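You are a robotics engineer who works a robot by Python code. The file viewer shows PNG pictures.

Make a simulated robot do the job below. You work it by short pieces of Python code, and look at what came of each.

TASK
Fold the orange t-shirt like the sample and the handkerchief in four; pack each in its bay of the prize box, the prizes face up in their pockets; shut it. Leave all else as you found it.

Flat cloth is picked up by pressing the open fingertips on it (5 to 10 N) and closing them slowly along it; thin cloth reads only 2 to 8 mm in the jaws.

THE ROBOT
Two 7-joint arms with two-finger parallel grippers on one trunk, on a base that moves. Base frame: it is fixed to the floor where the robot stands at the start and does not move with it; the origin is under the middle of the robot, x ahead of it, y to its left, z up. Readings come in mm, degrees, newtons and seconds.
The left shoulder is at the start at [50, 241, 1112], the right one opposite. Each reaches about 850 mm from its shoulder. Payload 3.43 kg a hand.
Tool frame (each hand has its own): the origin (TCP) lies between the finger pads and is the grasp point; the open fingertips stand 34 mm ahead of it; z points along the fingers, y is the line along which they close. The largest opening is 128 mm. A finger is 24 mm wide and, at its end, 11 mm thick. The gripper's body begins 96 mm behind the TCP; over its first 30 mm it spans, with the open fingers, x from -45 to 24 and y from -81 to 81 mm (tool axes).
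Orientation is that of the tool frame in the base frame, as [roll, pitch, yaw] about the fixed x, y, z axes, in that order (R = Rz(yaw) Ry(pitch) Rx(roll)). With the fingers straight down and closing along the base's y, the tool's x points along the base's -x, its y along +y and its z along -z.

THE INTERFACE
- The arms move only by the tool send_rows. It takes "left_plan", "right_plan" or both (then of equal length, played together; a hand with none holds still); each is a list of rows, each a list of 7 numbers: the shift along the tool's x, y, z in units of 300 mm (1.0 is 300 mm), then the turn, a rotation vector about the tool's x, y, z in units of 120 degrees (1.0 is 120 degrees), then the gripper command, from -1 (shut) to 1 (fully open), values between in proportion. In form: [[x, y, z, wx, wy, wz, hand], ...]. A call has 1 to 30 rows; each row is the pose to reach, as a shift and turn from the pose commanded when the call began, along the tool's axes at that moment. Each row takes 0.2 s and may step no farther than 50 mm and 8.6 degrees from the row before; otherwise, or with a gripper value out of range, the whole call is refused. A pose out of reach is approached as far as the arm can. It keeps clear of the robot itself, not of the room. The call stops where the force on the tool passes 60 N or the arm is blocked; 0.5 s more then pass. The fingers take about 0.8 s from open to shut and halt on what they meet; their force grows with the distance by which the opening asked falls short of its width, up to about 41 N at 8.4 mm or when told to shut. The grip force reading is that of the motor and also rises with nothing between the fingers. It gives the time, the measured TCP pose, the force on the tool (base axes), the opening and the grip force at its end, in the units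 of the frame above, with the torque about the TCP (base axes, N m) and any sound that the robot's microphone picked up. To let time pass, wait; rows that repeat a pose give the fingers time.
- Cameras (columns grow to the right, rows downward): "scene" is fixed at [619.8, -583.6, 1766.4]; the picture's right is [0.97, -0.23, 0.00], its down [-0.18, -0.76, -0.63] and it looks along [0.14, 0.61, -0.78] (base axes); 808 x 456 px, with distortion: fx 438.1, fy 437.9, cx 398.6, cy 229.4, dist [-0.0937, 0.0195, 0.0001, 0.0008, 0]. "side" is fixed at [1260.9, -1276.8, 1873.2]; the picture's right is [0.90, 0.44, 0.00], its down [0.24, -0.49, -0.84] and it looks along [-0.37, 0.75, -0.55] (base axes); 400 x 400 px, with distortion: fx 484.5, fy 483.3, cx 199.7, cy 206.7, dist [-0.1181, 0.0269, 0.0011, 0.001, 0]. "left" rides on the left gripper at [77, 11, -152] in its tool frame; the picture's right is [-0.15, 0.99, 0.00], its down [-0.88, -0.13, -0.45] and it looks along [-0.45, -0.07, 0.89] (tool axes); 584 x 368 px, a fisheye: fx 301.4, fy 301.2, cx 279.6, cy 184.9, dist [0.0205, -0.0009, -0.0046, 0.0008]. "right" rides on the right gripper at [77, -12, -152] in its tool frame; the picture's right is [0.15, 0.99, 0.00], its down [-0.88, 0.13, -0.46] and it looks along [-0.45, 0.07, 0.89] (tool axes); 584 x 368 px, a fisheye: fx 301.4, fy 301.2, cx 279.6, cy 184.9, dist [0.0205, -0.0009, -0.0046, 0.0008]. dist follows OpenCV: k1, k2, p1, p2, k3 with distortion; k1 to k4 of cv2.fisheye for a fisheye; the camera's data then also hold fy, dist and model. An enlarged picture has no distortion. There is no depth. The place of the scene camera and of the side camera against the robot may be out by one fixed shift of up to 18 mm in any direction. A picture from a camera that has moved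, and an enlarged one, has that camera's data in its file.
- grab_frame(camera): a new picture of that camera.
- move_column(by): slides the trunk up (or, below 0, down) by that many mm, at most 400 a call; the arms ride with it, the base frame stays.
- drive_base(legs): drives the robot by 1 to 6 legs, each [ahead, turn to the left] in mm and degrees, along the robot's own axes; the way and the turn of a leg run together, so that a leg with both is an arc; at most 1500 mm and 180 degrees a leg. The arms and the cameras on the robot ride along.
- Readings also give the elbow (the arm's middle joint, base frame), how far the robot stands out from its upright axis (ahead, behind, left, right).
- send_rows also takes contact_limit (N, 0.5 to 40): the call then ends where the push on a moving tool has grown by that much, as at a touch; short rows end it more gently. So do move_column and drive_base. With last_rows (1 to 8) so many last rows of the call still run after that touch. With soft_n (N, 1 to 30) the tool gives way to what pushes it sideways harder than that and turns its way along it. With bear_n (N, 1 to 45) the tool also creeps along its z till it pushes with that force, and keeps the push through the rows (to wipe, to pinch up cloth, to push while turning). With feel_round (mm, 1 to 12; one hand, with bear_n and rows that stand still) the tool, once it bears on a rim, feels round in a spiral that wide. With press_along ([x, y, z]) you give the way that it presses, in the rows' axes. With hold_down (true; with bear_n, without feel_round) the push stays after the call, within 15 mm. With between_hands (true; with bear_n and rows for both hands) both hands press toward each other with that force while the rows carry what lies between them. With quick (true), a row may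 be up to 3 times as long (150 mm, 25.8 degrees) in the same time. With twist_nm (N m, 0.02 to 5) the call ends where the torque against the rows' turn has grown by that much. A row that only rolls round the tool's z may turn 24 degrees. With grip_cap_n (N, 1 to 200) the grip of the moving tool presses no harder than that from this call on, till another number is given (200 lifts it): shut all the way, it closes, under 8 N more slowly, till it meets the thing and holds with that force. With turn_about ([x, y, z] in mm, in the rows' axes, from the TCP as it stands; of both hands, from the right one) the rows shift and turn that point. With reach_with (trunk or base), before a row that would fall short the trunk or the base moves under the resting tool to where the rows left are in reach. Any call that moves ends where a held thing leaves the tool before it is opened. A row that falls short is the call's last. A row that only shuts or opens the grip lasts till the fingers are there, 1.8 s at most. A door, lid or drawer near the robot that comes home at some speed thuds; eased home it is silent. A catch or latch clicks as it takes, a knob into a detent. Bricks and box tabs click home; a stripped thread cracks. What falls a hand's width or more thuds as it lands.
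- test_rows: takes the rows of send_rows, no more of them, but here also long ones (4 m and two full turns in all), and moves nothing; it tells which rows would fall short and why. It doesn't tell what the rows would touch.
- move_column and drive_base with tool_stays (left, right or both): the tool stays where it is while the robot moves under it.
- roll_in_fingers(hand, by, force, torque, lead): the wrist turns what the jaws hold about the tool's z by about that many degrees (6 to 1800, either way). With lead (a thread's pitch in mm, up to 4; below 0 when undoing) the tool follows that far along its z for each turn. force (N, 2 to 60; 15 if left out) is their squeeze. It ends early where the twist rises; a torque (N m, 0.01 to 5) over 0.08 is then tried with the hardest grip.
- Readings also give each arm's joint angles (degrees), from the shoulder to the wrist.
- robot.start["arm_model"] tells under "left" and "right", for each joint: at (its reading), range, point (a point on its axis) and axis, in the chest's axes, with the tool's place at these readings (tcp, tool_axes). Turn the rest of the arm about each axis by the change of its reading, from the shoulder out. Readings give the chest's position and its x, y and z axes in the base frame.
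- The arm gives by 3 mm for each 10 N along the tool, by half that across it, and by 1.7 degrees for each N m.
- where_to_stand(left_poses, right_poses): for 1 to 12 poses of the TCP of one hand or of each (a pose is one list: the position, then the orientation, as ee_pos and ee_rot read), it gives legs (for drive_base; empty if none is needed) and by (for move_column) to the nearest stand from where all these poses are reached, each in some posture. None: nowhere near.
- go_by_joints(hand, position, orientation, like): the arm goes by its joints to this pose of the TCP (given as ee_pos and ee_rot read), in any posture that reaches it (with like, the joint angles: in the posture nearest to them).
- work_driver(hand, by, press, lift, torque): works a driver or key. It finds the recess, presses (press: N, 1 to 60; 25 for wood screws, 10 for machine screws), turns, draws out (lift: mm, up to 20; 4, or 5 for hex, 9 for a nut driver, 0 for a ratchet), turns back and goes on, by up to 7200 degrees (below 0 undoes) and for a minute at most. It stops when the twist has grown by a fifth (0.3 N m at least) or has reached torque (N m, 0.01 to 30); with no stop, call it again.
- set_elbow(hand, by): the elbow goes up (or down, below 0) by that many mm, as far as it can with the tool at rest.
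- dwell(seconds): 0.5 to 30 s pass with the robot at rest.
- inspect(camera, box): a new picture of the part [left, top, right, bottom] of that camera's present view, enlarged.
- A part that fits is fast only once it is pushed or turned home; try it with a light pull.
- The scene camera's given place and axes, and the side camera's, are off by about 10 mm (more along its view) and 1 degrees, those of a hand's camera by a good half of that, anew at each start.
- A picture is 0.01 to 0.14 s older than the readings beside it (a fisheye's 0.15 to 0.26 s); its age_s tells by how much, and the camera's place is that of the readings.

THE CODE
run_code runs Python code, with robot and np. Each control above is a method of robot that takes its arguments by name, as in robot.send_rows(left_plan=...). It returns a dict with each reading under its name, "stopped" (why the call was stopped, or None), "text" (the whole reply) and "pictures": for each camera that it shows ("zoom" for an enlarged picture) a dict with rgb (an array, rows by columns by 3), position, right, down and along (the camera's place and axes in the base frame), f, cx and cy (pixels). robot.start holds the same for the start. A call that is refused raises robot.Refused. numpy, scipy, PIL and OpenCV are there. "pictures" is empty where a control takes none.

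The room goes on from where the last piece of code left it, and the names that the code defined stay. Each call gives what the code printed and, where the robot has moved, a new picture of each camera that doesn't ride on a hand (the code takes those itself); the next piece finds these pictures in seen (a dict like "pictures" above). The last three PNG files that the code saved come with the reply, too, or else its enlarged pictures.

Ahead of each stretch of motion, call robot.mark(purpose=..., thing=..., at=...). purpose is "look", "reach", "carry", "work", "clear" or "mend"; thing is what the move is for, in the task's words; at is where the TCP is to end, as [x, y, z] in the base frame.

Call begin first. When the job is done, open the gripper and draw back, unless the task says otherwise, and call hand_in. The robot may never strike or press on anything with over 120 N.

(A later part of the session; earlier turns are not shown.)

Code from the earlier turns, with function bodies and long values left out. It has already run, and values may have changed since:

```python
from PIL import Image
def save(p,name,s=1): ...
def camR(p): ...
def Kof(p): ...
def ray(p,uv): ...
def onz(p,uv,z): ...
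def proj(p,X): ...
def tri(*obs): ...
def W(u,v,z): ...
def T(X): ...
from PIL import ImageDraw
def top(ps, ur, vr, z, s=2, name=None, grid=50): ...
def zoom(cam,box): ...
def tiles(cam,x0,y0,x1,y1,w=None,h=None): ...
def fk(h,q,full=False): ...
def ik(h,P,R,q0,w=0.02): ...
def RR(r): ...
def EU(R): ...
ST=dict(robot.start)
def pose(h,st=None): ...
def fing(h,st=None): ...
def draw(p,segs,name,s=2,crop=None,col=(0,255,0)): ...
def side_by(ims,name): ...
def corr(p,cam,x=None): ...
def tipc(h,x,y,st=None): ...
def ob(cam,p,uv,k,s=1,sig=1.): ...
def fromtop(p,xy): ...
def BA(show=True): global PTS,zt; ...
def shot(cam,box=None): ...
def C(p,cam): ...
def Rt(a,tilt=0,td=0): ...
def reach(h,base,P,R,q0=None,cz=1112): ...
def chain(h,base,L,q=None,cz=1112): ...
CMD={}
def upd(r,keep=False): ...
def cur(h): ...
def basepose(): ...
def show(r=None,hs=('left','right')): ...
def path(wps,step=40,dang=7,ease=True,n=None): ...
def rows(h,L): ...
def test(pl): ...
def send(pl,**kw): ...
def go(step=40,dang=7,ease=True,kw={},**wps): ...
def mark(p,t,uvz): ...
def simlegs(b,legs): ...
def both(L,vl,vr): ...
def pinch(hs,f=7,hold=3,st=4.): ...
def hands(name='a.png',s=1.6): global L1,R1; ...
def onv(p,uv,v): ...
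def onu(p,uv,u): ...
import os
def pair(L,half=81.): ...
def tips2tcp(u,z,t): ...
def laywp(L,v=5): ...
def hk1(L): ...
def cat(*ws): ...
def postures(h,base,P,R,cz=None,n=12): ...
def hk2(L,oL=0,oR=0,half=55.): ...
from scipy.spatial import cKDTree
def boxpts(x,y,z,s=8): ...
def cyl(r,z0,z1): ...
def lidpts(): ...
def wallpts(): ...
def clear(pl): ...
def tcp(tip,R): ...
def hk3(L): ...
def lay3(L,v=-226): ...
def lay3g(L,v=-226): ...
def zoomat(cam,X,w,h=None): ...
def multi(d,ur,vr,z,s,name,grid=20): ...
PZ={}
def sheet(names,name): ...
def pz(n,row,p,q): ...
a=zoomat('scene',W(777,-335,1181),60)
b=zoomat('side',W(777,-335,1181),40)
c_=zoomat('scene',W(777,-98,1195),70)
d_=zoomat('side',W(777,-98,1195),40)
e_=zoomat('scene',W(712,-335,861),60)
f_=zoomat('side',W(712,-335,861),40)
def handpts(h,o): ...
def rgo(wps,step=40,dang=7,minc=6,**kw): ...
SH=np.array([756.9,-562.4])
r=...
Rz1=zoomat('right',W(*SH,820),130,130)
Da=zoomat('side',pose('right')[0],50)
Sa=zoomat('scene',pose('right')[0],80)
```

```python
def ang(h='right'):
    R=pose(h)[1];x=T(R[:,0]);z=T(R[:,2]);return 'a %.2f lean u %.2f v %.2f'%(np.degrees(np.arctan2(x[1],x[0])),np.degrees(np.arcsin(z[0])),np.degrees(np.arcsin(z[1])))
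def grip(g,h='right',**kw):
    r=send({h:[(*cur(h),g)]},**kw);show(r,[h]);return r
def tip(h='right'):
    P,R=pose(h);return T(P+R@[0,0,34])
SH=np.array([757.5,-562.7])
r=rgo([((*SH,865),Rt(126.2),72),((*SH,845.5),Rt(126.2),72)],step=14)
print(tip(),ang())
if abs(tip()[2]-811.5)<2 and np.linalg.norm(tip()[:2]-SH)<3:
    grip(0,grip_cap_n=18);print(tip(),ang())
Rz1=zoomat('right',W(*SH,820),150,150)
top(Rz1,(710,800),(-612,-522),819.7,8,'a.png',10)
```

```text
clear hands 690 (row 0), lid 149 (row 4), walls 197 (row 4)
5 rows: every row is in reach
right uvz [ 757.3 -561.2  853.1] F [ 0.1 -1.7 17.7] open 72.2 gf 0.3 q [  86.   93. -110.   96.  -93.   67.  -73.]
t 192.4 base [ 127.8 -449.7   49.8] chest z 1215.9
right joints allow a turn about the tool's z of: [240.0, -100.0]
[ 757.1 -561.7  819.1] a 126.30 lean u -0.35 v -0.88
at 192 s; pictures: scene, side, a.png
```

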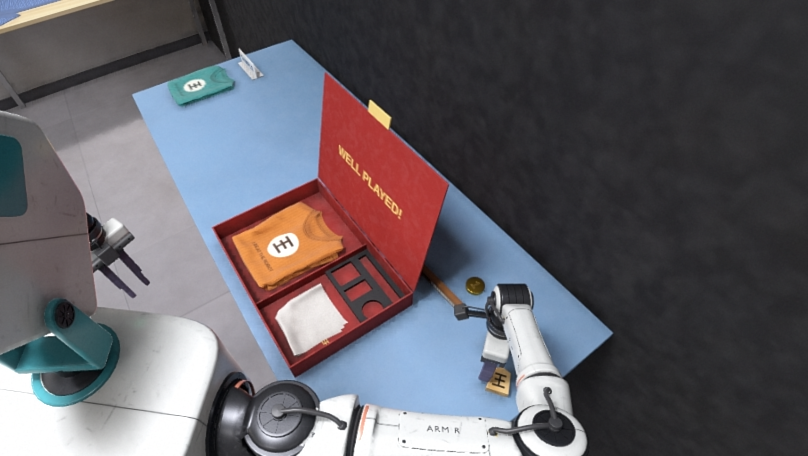

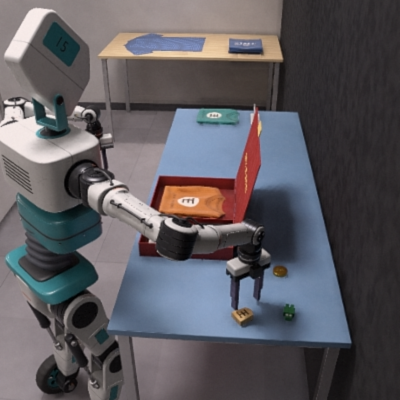

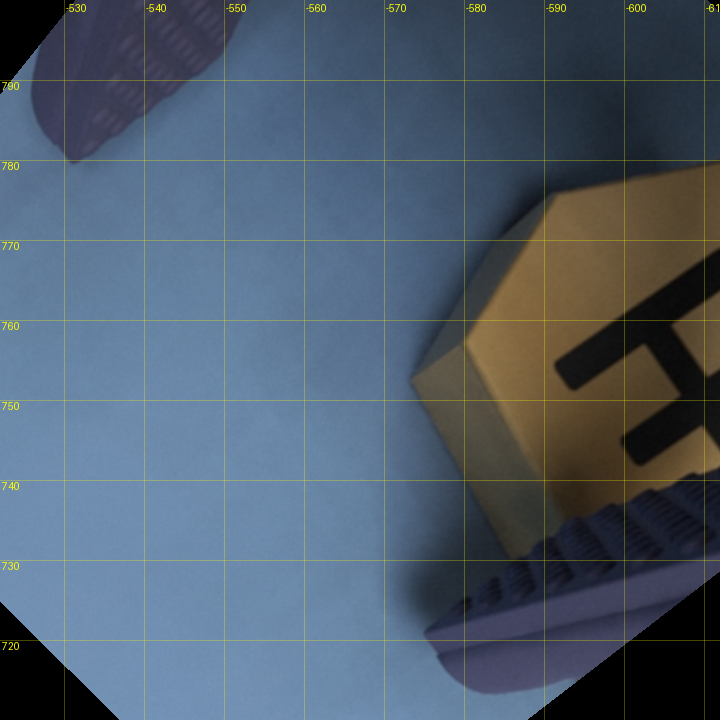

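```python
print(r['text'])
SH2=np.array([752,-607])
d=dict(right=zoomat('right',W(*SH2,820),150,150),scene=zoomat('scene',W(*SH2,820),70),side=zoomat('side',W(*SH2,820),44))
multi(d,(705,795),(-655,-565),819.7,7,'a.png',10)
top(zoomat('scene',W(830,-490,815),200,140),(700,930),(-660,-330),817,3.5,'b.png',20)
```

```text
time_s: 192.4
left_ee_pos: [148.2, 78.9, 941.3]
left_ee_rot: [177.8, 7.8, 131.9]
left_contact_force: [0.2, 0.3, -1.8]
left_torque: [-0.08, 0.07, 0.11]
left_opening: 29.0
left_grip_force: 0.0
left_joint angles: [81.1, 67.5, -87.5, 117.3, -89.1, 81.8, 110.0]
left_elbow: [-150.0, -30.0, 1195.0]
right_ee_pos: [910.3, -244.6, 853.1]
right_ee_rot: [-179.2, 0.5, 147.8]
right_contact_force: [0.7, -1.5, 17.7]
right_torque: [-0.38, 0.24, -0.06]
right_opening: 72.2
right_grip_force: 0.3
right_joint angles: [86.3, 93.0, -110.0, 96.3, -92.7, 67.3, -72.6]
right_elbow: [822.0, -501.0, 1209.0]
right joints allow a turn about the tool's z of: [240.0, -100.0]
trunk travel left (down, up): [-387.0, 14.0]
robot x, y, heading: [283.7, -371.6, 71.3]
stands out: [460.0, 280.0, 580.0, 610.0]
chest position: [281.1, -373.4, 1215.9]
chest axes: [[0.3212, 0.947, 0.0007], [-0.947, 0.3212, -0.0016], [-0.0018, -0.0002, 1.0]]
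at 192 s; pictures: a.png, b.png
```

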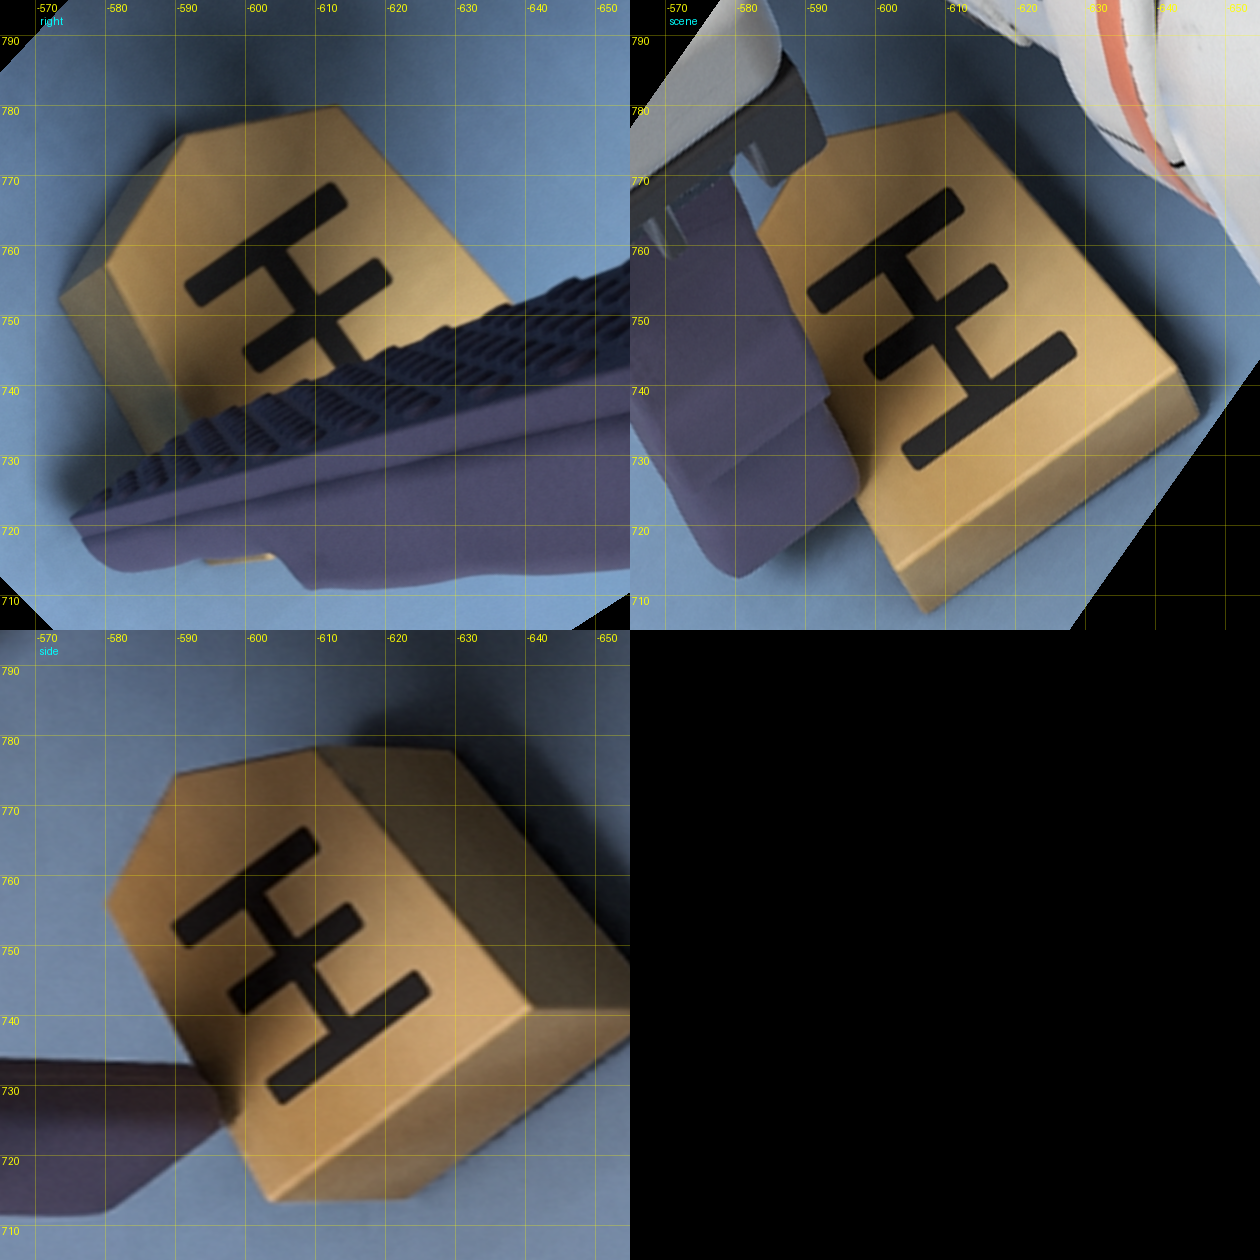

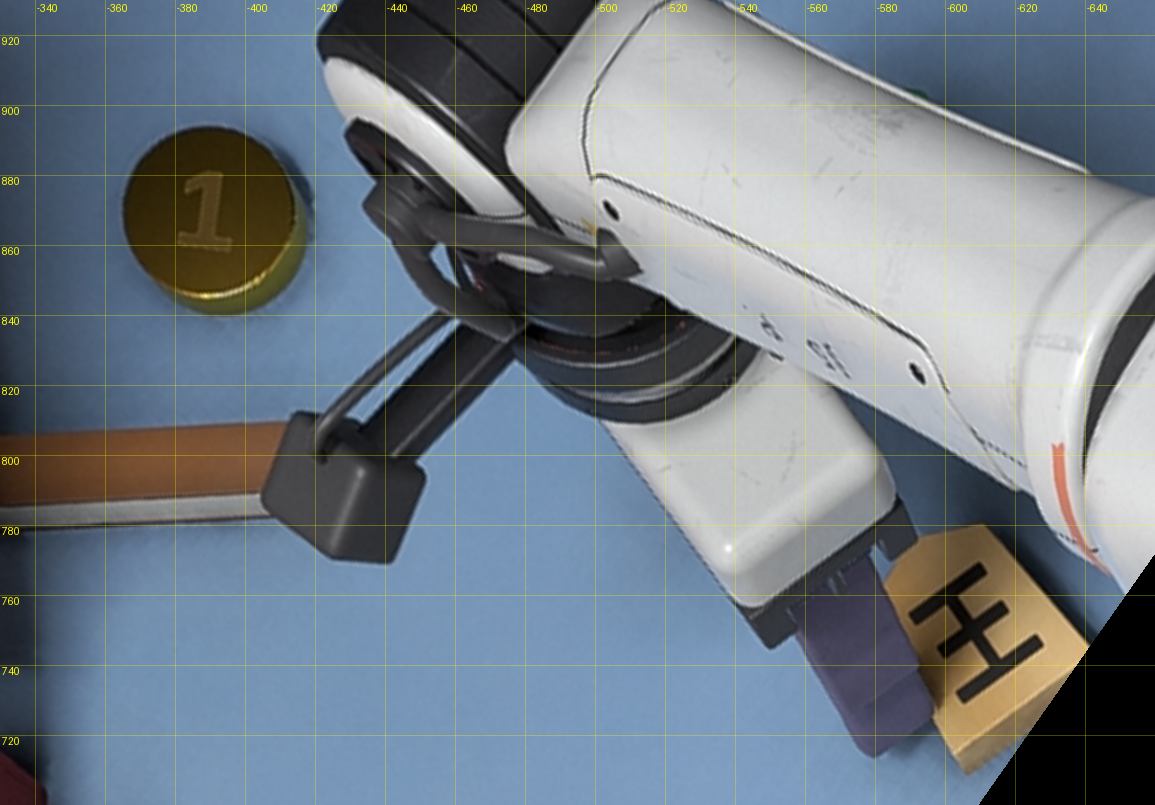

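```python
CMD['right']=(W(*SH,845.5),Rt(126.2))
SH=np.array([751.7,-607.2])
mark('mend','shogi piece',(*SH,846))
r=rgo([((757,-565,866),Rt(126.2),74),((754,-590,870),Rt(126.2),76),((*SH,864),Rt(126.2),76)],step=16)
print(tip(),ang())
d=dict(right=zoomat('right',W(*SH,820),150,150),side=zoomat('side',W(*SH,820),44))
multi(d,(705,795),(-655,-565),819.7,8,'a.png',10)
```

```text
clear hands 693 (row 0), lid 149 (row 0), walls 201 (row 0)
7 rows: every row is in reach
right uvz [ 750.9 -607.3  864. ] F [0.5 1.  0.8] open 75.0 gf 0.0 q [  86.  102. -108.   99.  -93.   68.  -78.]
t 194.2 base [ 127.8 -449.7   49.8] chest z 1215.6
right joints allow a turn about the tool's z of: [250.0, -90.0]
[ 751.  -607.2  830. ] a 126.30 lean u 0.22 v 0.04
at 194 s; pictures: scene, side, a.png
```

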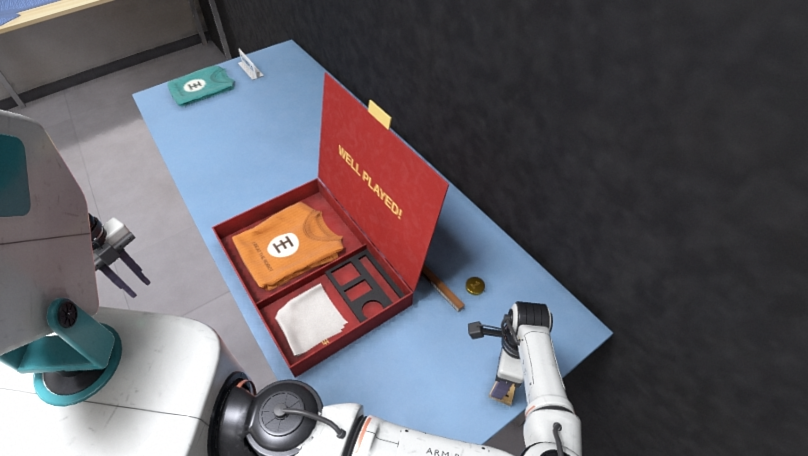

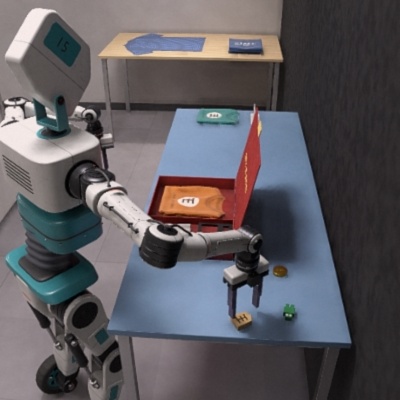

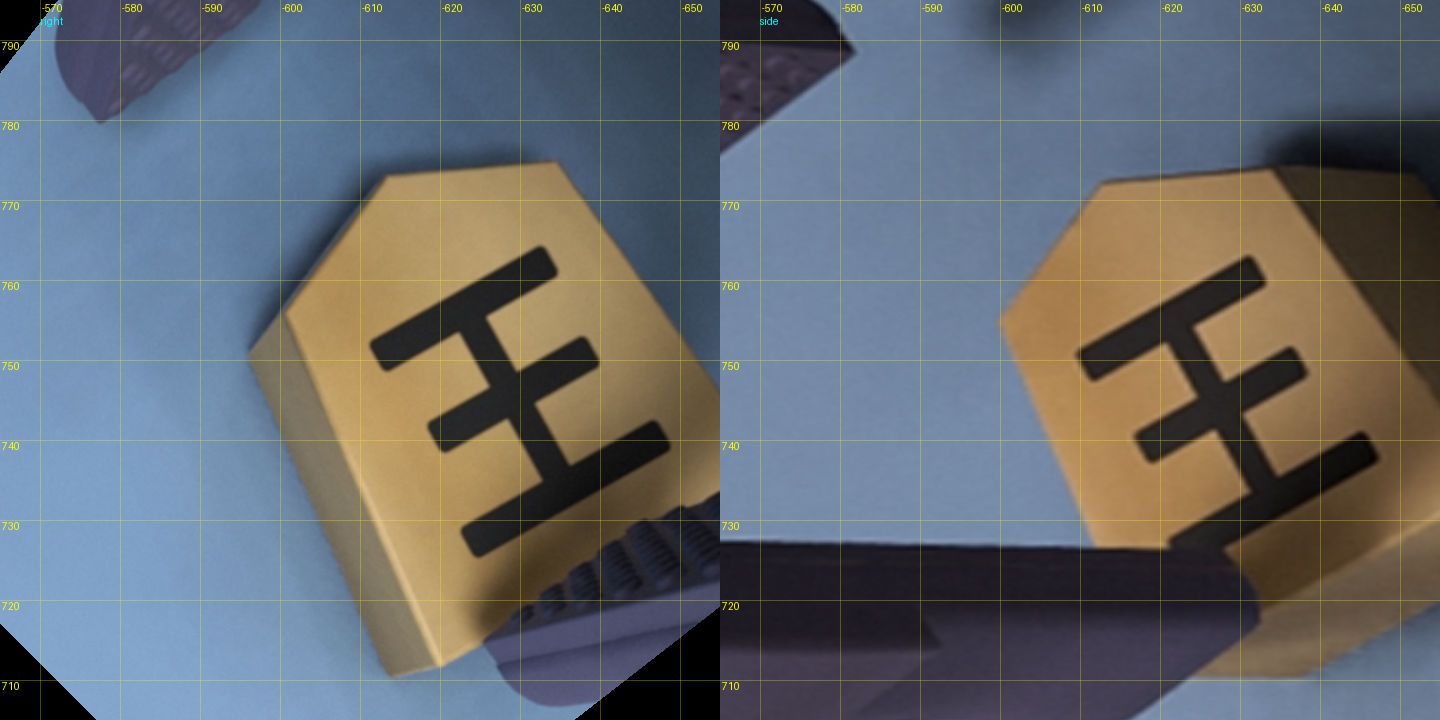

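```python
import time;time.sleep(1.0)
SH2=np.array([748,-628])
d=dict(right=zoomat('right',W(*SH2,820),150,150),side=zoomat('side',W(*SH2,820),44))
multi(d,(700,790),(-680,-590),819.7,8,'a.png',10)
```

```text
at 194 s; pictures: a.png
```

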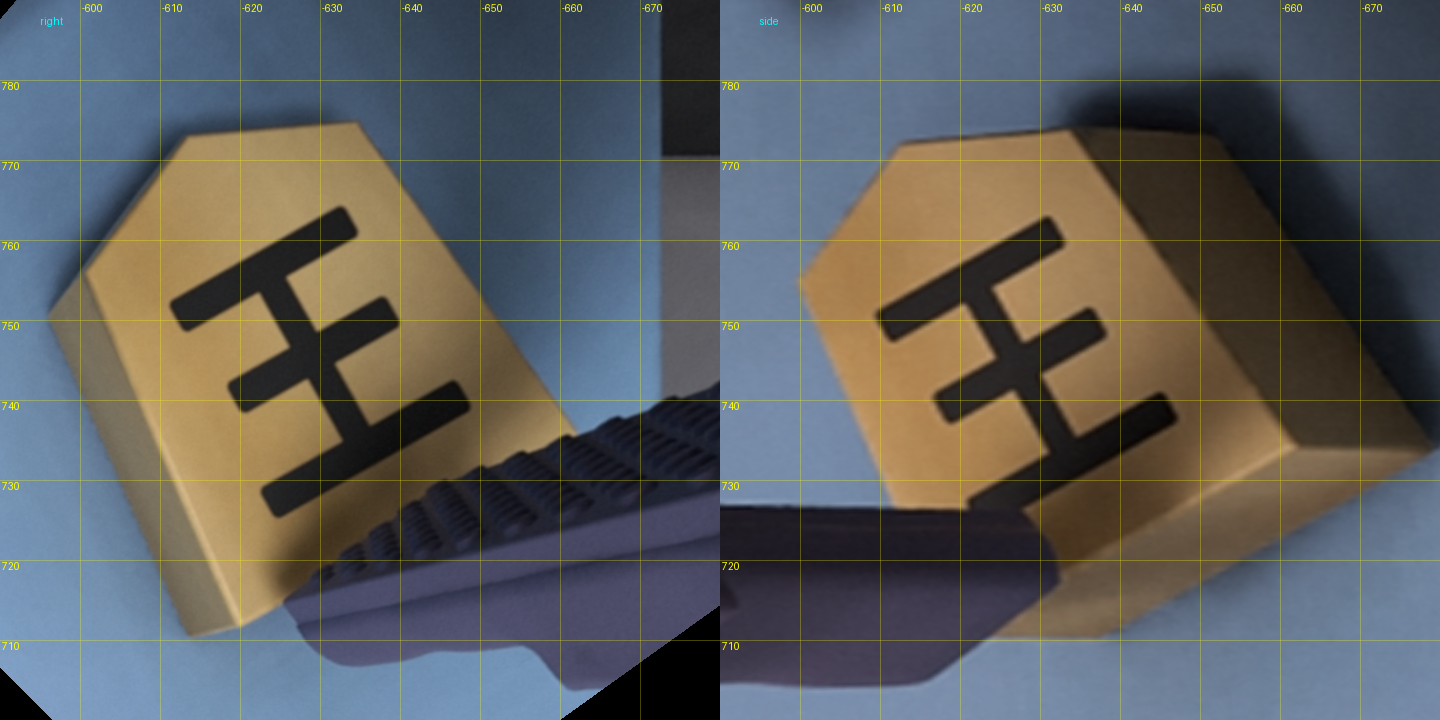

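```python
SH=np.array([748.4,-627.3])
mark('mend','shogi piece',(*SH,846))
r=rgo([((*SH,861),Rt(119.2),76)],step=12)
r=rgo([((*SH,845.5),Rt(119.2),76)],step=5,contact_limit=6)
print(tip(),ang())
Rz1=zoomat('right',W(*SH,820),150,150)
top(Rz1,(700,790),(-672,-582),819.7,8,'a.png',10)
```

```text
clear hands 722 (row 0), lid 196 (row 0), walls 244 (row 0)
4 rows: every row is in reach
right uvz [ 748.5 -627.   861.2] F [ 0.4 -0.1  0.4] open 75.0 gf 0.0 q [  88.  104. -110.   99.  -93.   68.  -74.]
t 195.4 base [ 127.8 -449.7   49.8] chest z 1215.6
right joints allow a turn about the tool's z of: [240.0, -90.0]
clear hands 731 (row 2), lid 206 (row 5), walls 243 (row 5)
6 rows: every row is in reach
right uvz [ 748.5 -627.5  845.6] F [ 0.3 -0.3  1. ] open 75.0 gf 0.0 q [  86.  103. -112.   98.  -93.   64.  -74.]
t 196.9 base [ 127.8 -449.7   49.8] chest z 1215.6
right joints allow a turn about the tool's z of: [240.0, -90.0]
[ 748.6 -627.5  811.6] a 119.40 lean u 0.22 v 0.01
at 197 s; pictures: scene, side, a.png
```

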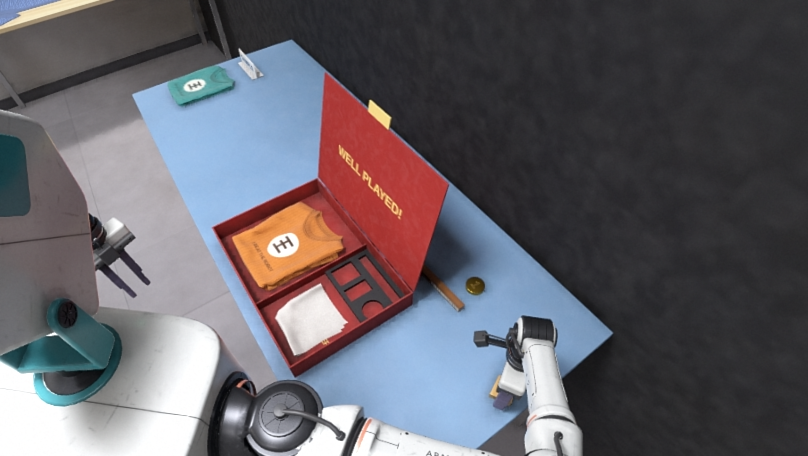

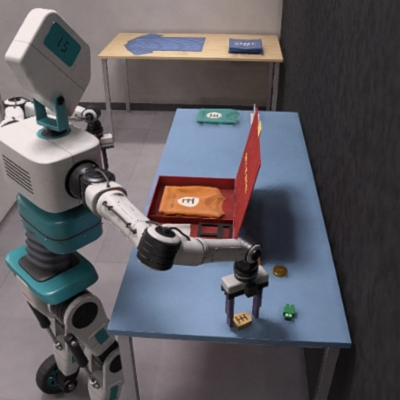

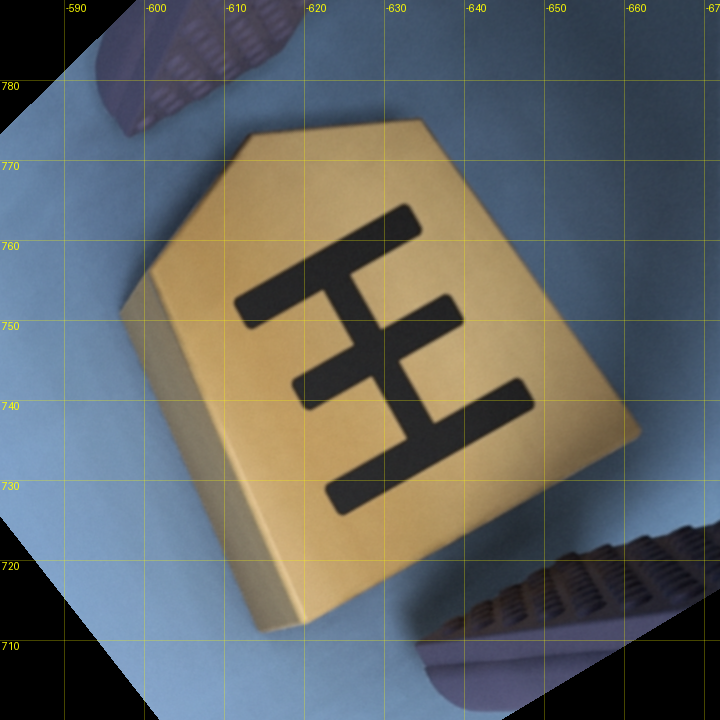

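```python
mark('carry','shogi piece',(618,-168.5,866))
grip(0,grip_cap_n=18)
if 52<ST['right_opening']<60:
    r=rgo([((745,-620,885),Rt(119.2),0),((680,-480,930),Rt(108),0),((625,-300,935),Rt(95),0),((618,-175,905),Rt(90),0),((618,-168.5,866),Rt(90),0)],step=36)
print(tip(),ang())
def look(c,zs,w=150,half=45,name='a.png',cam='right'):
    p=zoomat(cam,W(c[0],c[1],zs[0]),w,w);ims=[]
    p['rgb']=(255*(p['rgb']/255.)**.7).astype(np.uint8)
    hu,hv=(half,half) if np.isscalar(half) else half
    for z in zs:
        top(p,(c[0]-hu,c[0]+hu),(c[1]-hv,c[1]+hv),z,min(9,800/(2*hv)) if len(zs)>1 else 1600/(2*hv),'tmp.png',10);I=Image.open('tmp.png').copy();ImageDraw.Draw(I).text((40,15),'z=%.1f'%z,fill=(0,255,255));ims.append(I)
    side_by(ims,name);os.remove('tmp.png');return p
p=look((618,-168),[814,tip()[2]+8.3])
```

```text
right uvz [ 748.5 -627.5  845.7] F [ 0.4 -0.3  1. ] open 56.9 gf 15.2 q [  86.  103. -112.   98.  -93.   64.  -74.]
t 198.7 base [ 127.8 -449.7   49.8] chest z 1215.5
right joints allow a turn about the tool's z of: [240.0, -90.0]
clear hands 368 (row 16), lid 45 (row 9), walls 26 (row 17)
18 rows: every row is in reach
right uvz [ 617.6 -168.9  865.7] F [ 0.9 -2.2 -1.2] open 56.9 gf 15.4 q [  83.   32. -101.   78.  -93.   75.    7.]
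t 202.8 base [ 127.8 -449.7   49.8] chest z 1215.5
right joints allow a turn about the tool's z of: [160.0, -170.0]
[ 617.6 -168.8  831.7] a 90.00 lean u 0.10 v 0.10
at 203 s; pictures: scene, side, a.png
```

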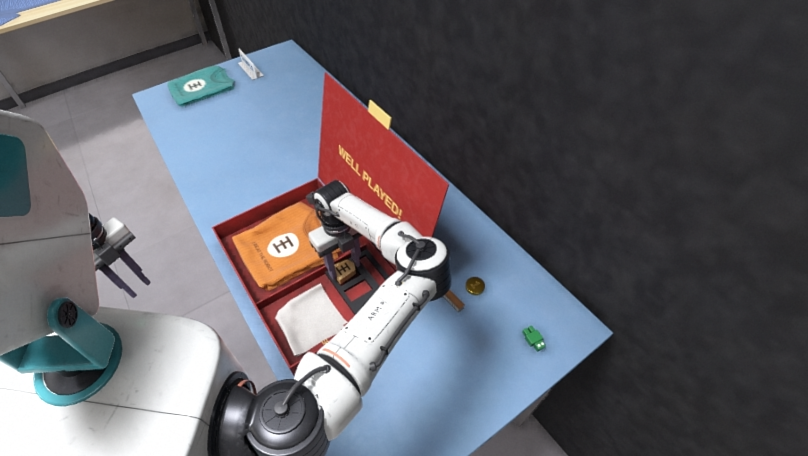

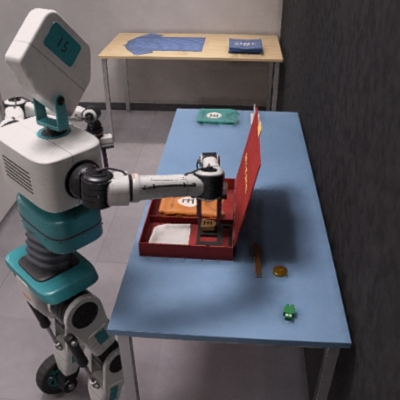

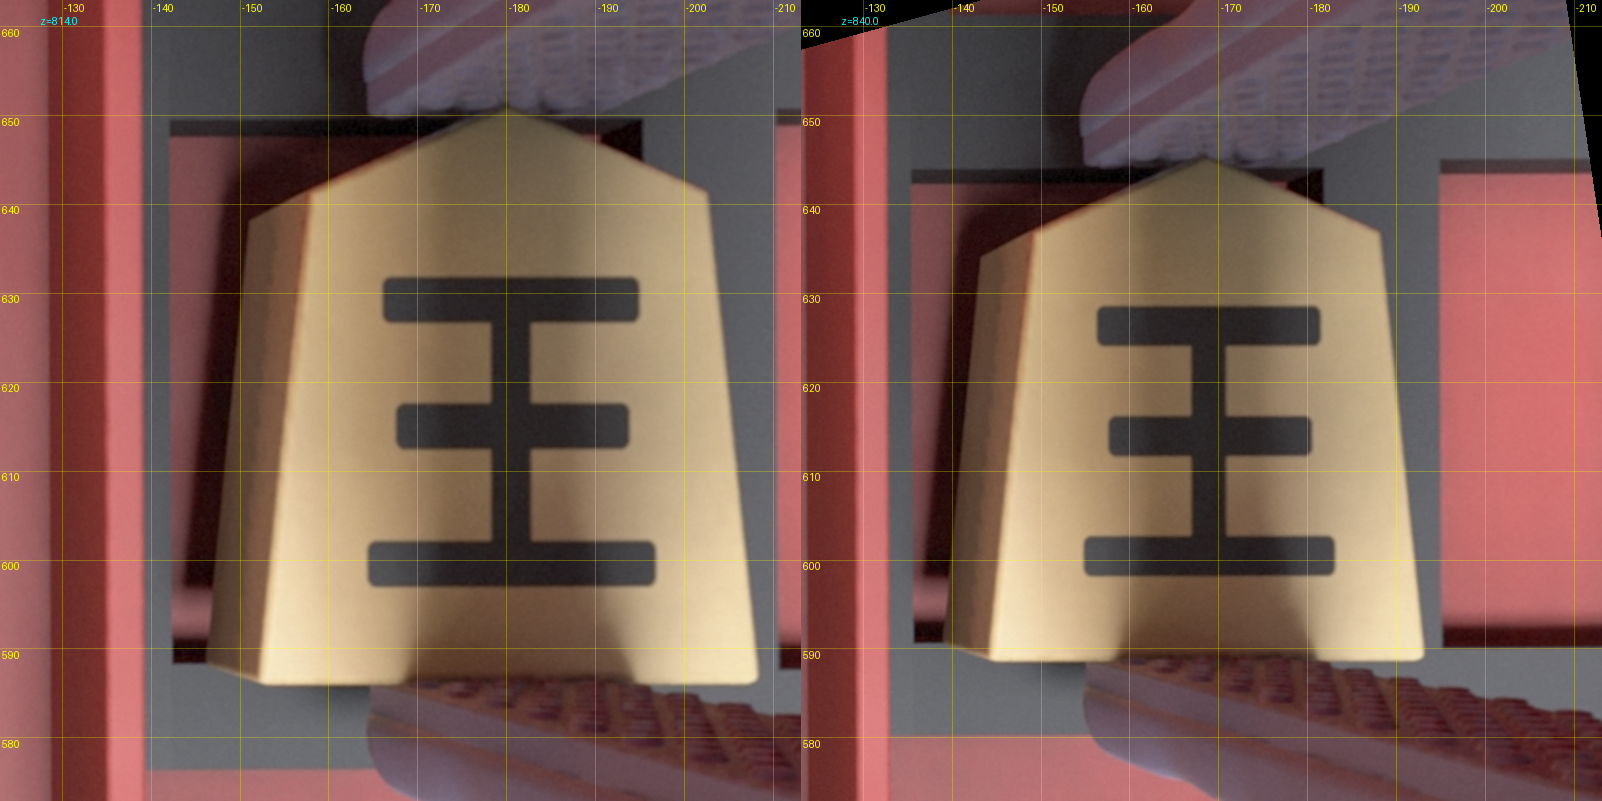

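```python
mark('carry','shogi piece',(620,-168.5,850))
r=rgo([((620,-168.5,862),Rt(90),0),((620,-168.5,849.6),Rt(90),0)],step=4,contact_limit=6)
print(tip(),ang())
p=look((618,-168),[814,tip()[2]+8.3])
```

```text
clear hands 369 (row 0), lid 45 (row 6), walls 26 (row 4)
7 rows: every row is in reach
right uvz [ 619.5 -168.5  849.8] F [ 1.2 -0.4 -1.4] open 56.9 gf 15.6 q [  82.   32. -101.   77.  -94.   74.    6.]
t 204.4 base [ 127.8 -449.7   49.8] chest z 1215.5
right joints allow a turn about the tool's z of: [160.0, -170.0]
[ 619.5 -168.4  815.8] a 90.00 lean u 0.10 v 0.10
at 204 s; pictures: scene, side, a.png
```

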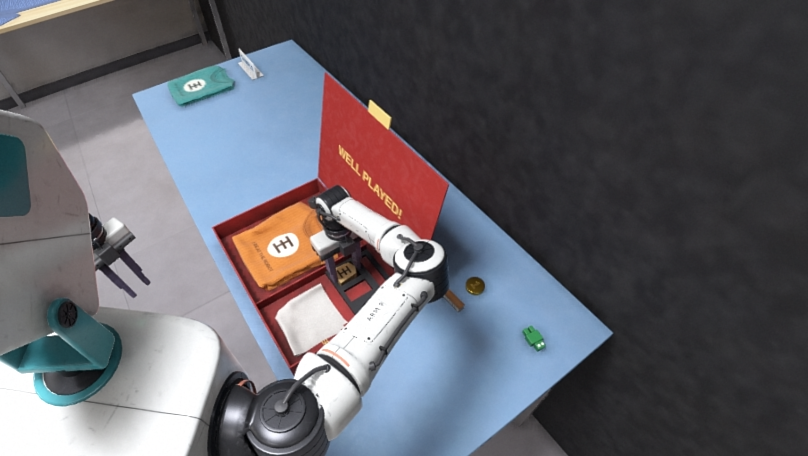

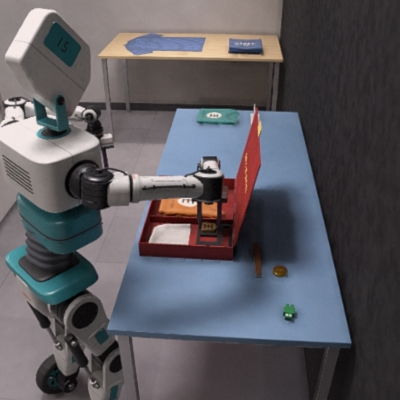

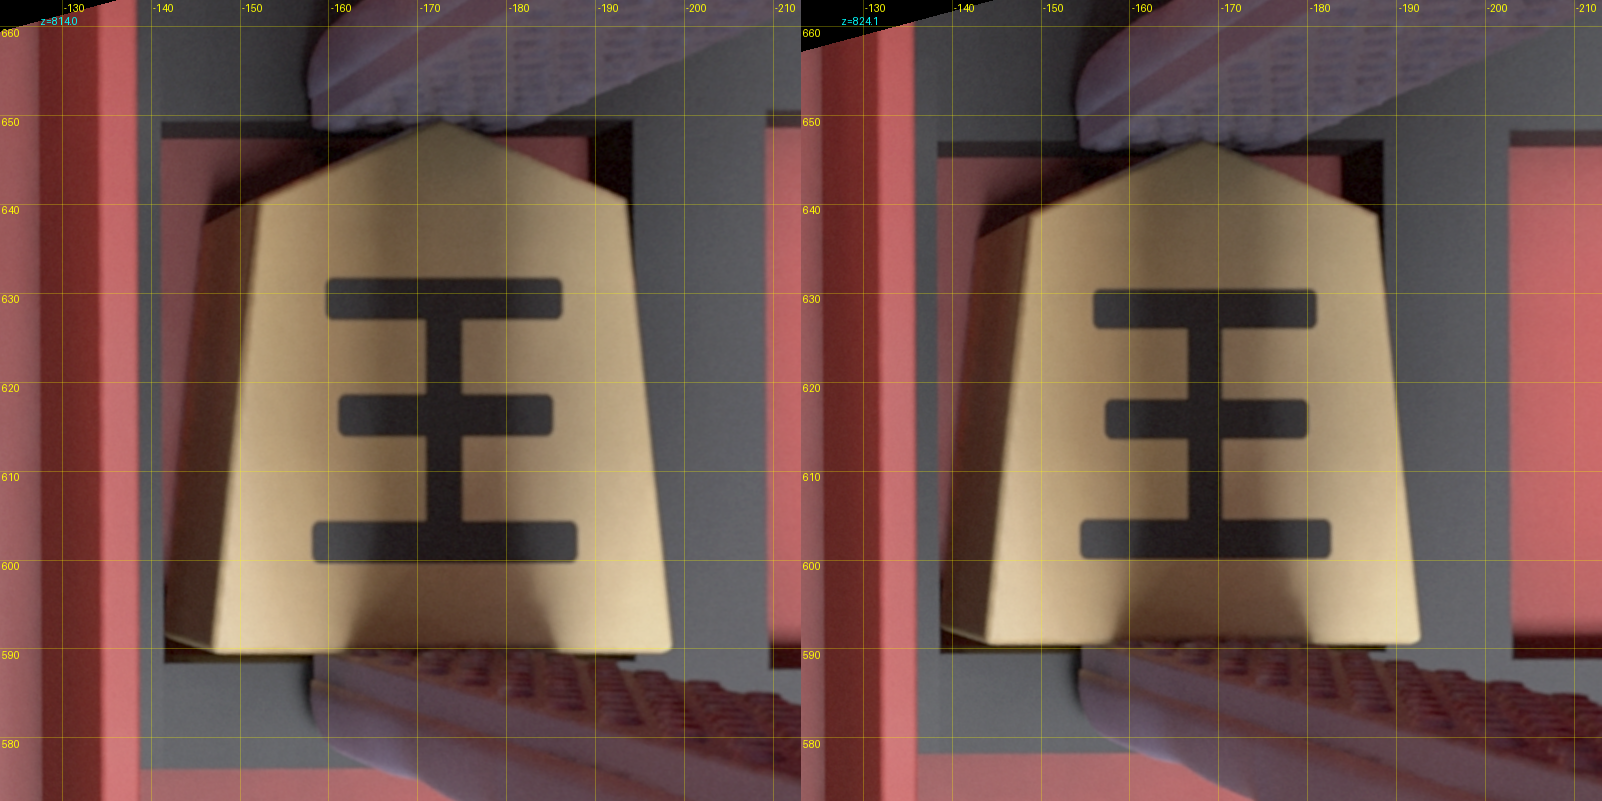

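```python
mark('clear','shogi piece',(618,-180,905))
grip(68)
RB=np.array([889,-581.5])
mark('reach','toy robot',(*RB,862))
r=rgo([((619,-172,890),Rt(90),68),((625,-290,925),Rt(88),62),((700,-480,920),Rt(85),56),((860,-572,890),Rt(81),52),((*RB,862),Rt(81),52)],step=40)
print(tip(),ang())
p=look(RB,[818,800],half=40)
save(zoomat('scene',W(620,-200,814),90),'b.png',1.3)
```

```text
right uvz [ 619.4 -168.3  849.8] F [ 1.3 -0.3 -1.1] open 68.0 gf 0.0 q [  82.   32. -101.   77.  -94.   74.    6.]
t 205.2 base [ 127.8 -449.7   49.8] chest z 1215.5
right joints allow a turn about the tool's z of: [160.0, -170.0]
clear hands 370 (row 1), lid 39 (row 6), walls 26 (row 0)
17 rows: every row is in reach
right uvz [ 889.1 -581.3  861.8] F [ 0.7 -1.   0.4] open 51.0 gf 0.0 q [  83.   76. -107.   55.  -78.   70.  -54.]
t 209.2 base [ 127.8 -449.7   49.8] chest z 1215.2
right joints allow a turn about the tool's z of: [220.0, -110.0]
[ 889.2 -581.4  827.8] a 81.30 lean u 0.07 v -0.21
at 209 s; pictures: scene, side, a.png, b.png
```

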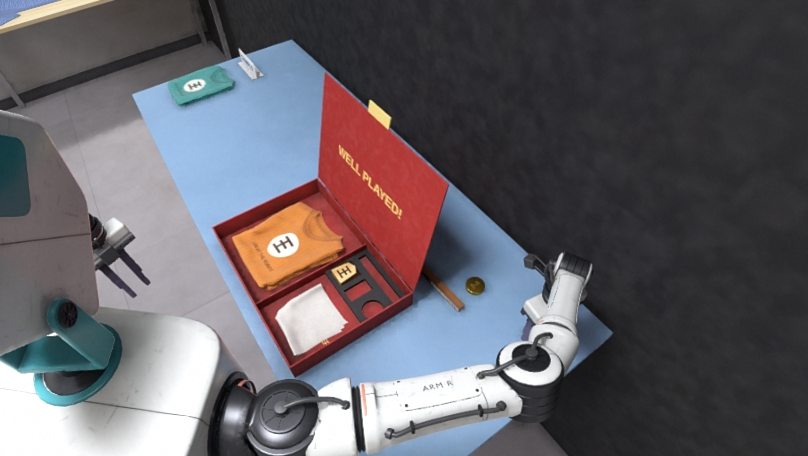

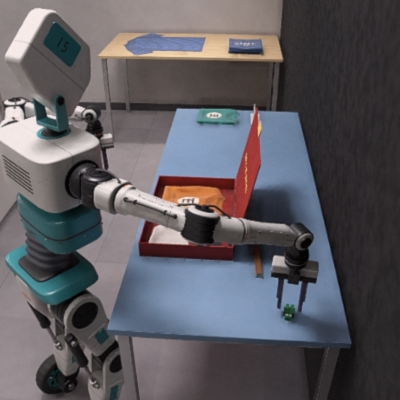

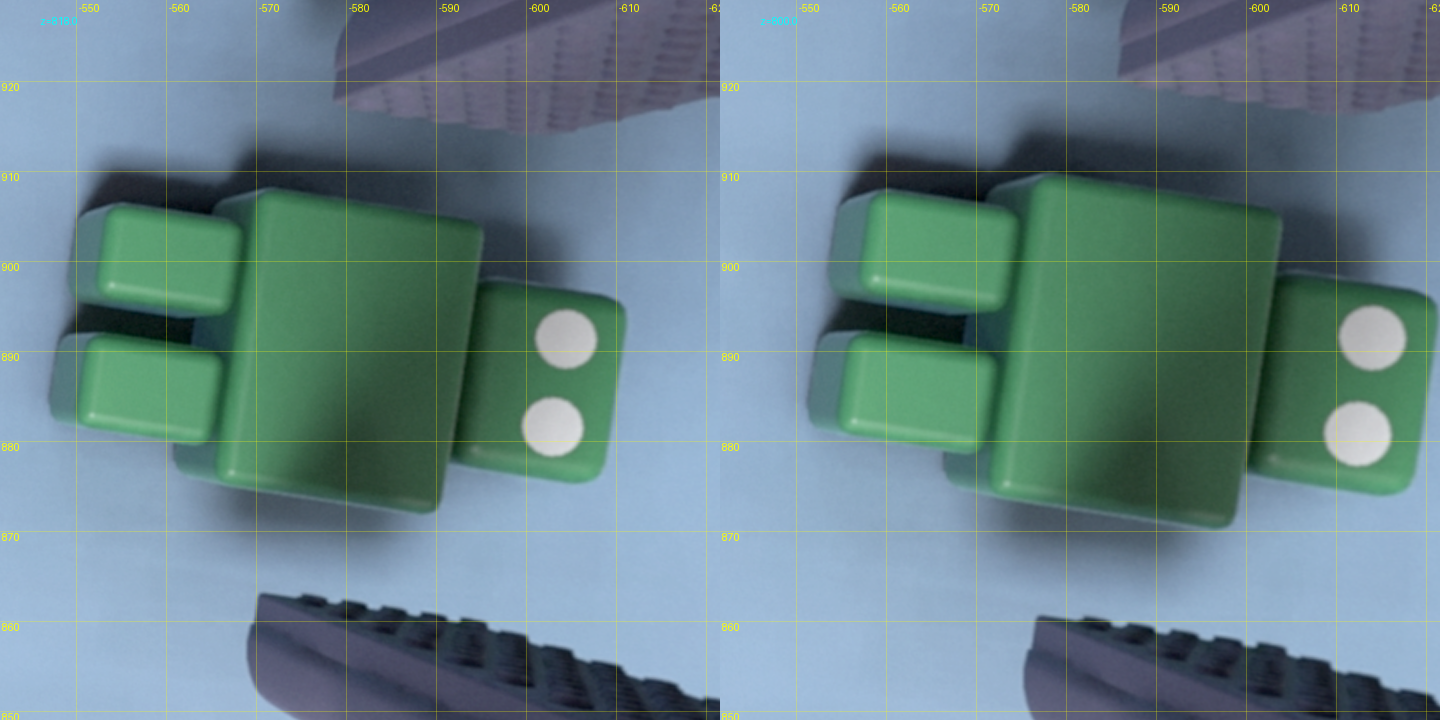

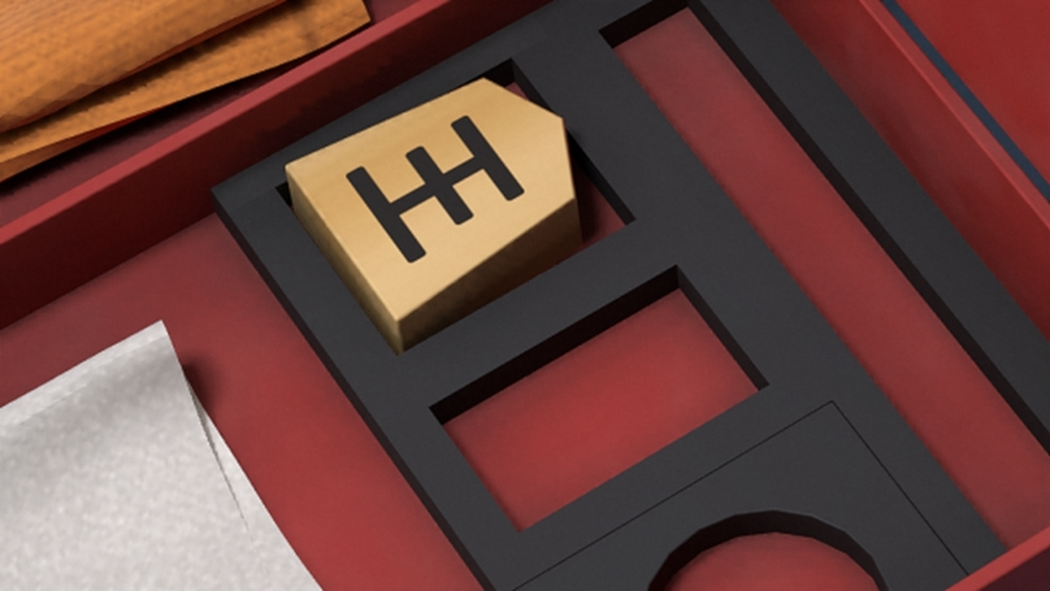

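```python
RB=np.array([889.8,-580.7])
r=rgo([((*RB,844.8),Rt(81),50)],step=6,contact_limit=6)
print(tip(),ang())
p=look(RB,[818,800],half=40)
```

```text
clear hands 823 (row 0), lid 188 (row 0), walls 254 (row 4)
5 rows: every row is in reach
right uvz [ 889.5 -580.8  845. ] F [ 0.6  0.2 -0.3] open 51.0 gf 0.1 q [  80.   75. -107.   54.  -76.   67.  -55.]
t 210.6 base [ 127.8 -449.7   49.8] chest z 1215.2
right joints allow a turn about the tool's z of: [230.0, -110.0]
[ 889.6 -581.   811. ] a 81.20 lean u 0.17 v -0.23
at 211 s; pictures: scene, side, a.png
```

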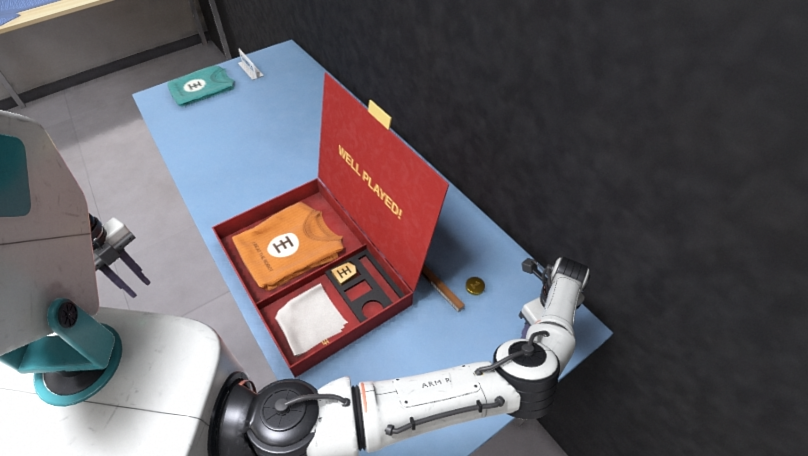

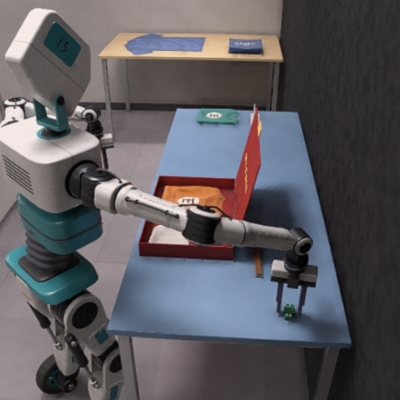

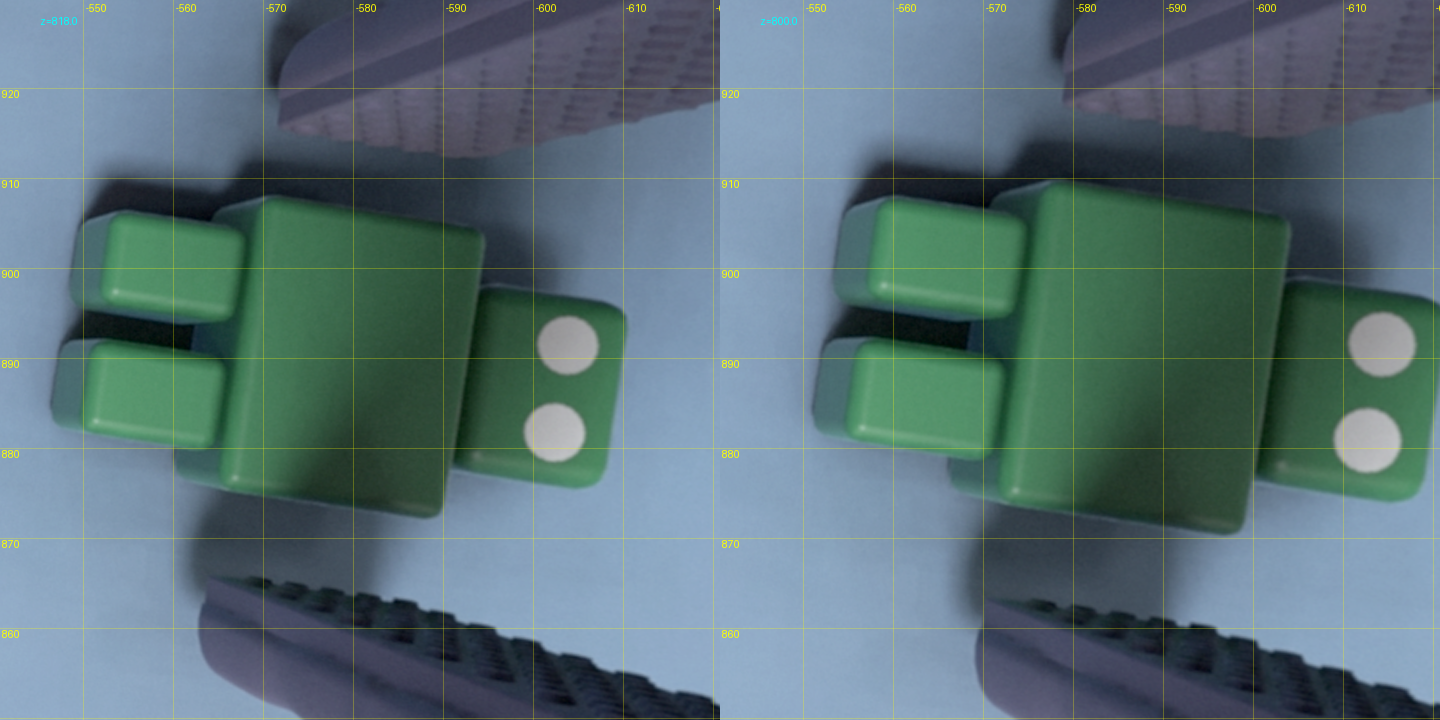

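```python
mark('carry','toy robot',(620,-229,866))
grip(0,grip_cap_n=15)
if 29<ST['right_opening']<36:
    r=rgo([((880,-578,880),Rt(83),0),((760,-520,925),Rt(115),0),((645,-400,935),Rt(150),0),((620,-260,915),Rt(176),0),((620,-229,866),Rt(180),0)],step=36)
print(tip(),ang())
p=look((619,-229),[814,tip()[2]+7],half=42)
```

```text
right uvz [ 889.4 -580.7  844.9] F [ 0.6 -0.  -0.2] open 33.3 gf 12.1 q [  80.   75. -107.   54.  -76.   67.  -55.]
t 212.7 base [ 127.8 -449.7   49.8] chest z 1215.2
right joints allow a turn about the tool's z of: [230.0, -110.0]
clear hands 388 (row 18), lid 52 (row 11), walls 37 (row 14)
19 rows: every row is in reach
right uvz [ 620.6 -229.   865.8] F [ 1.1 -1.3 -0.7] open 33.3 gf 12.9 q [  83.   44. -101.   92.  -96.   74.  -81.]
t 216.9 base [ 127.8 -449.7   49.8] chest z 1216.6
right joints allow a turn about the tool's z of: [250.0, -90.0]
[ 620.6 -228.9  831.8] a 179.90 lean u 0.00 v 0.10
at 217 s; pictures: scene, side, a.png
```

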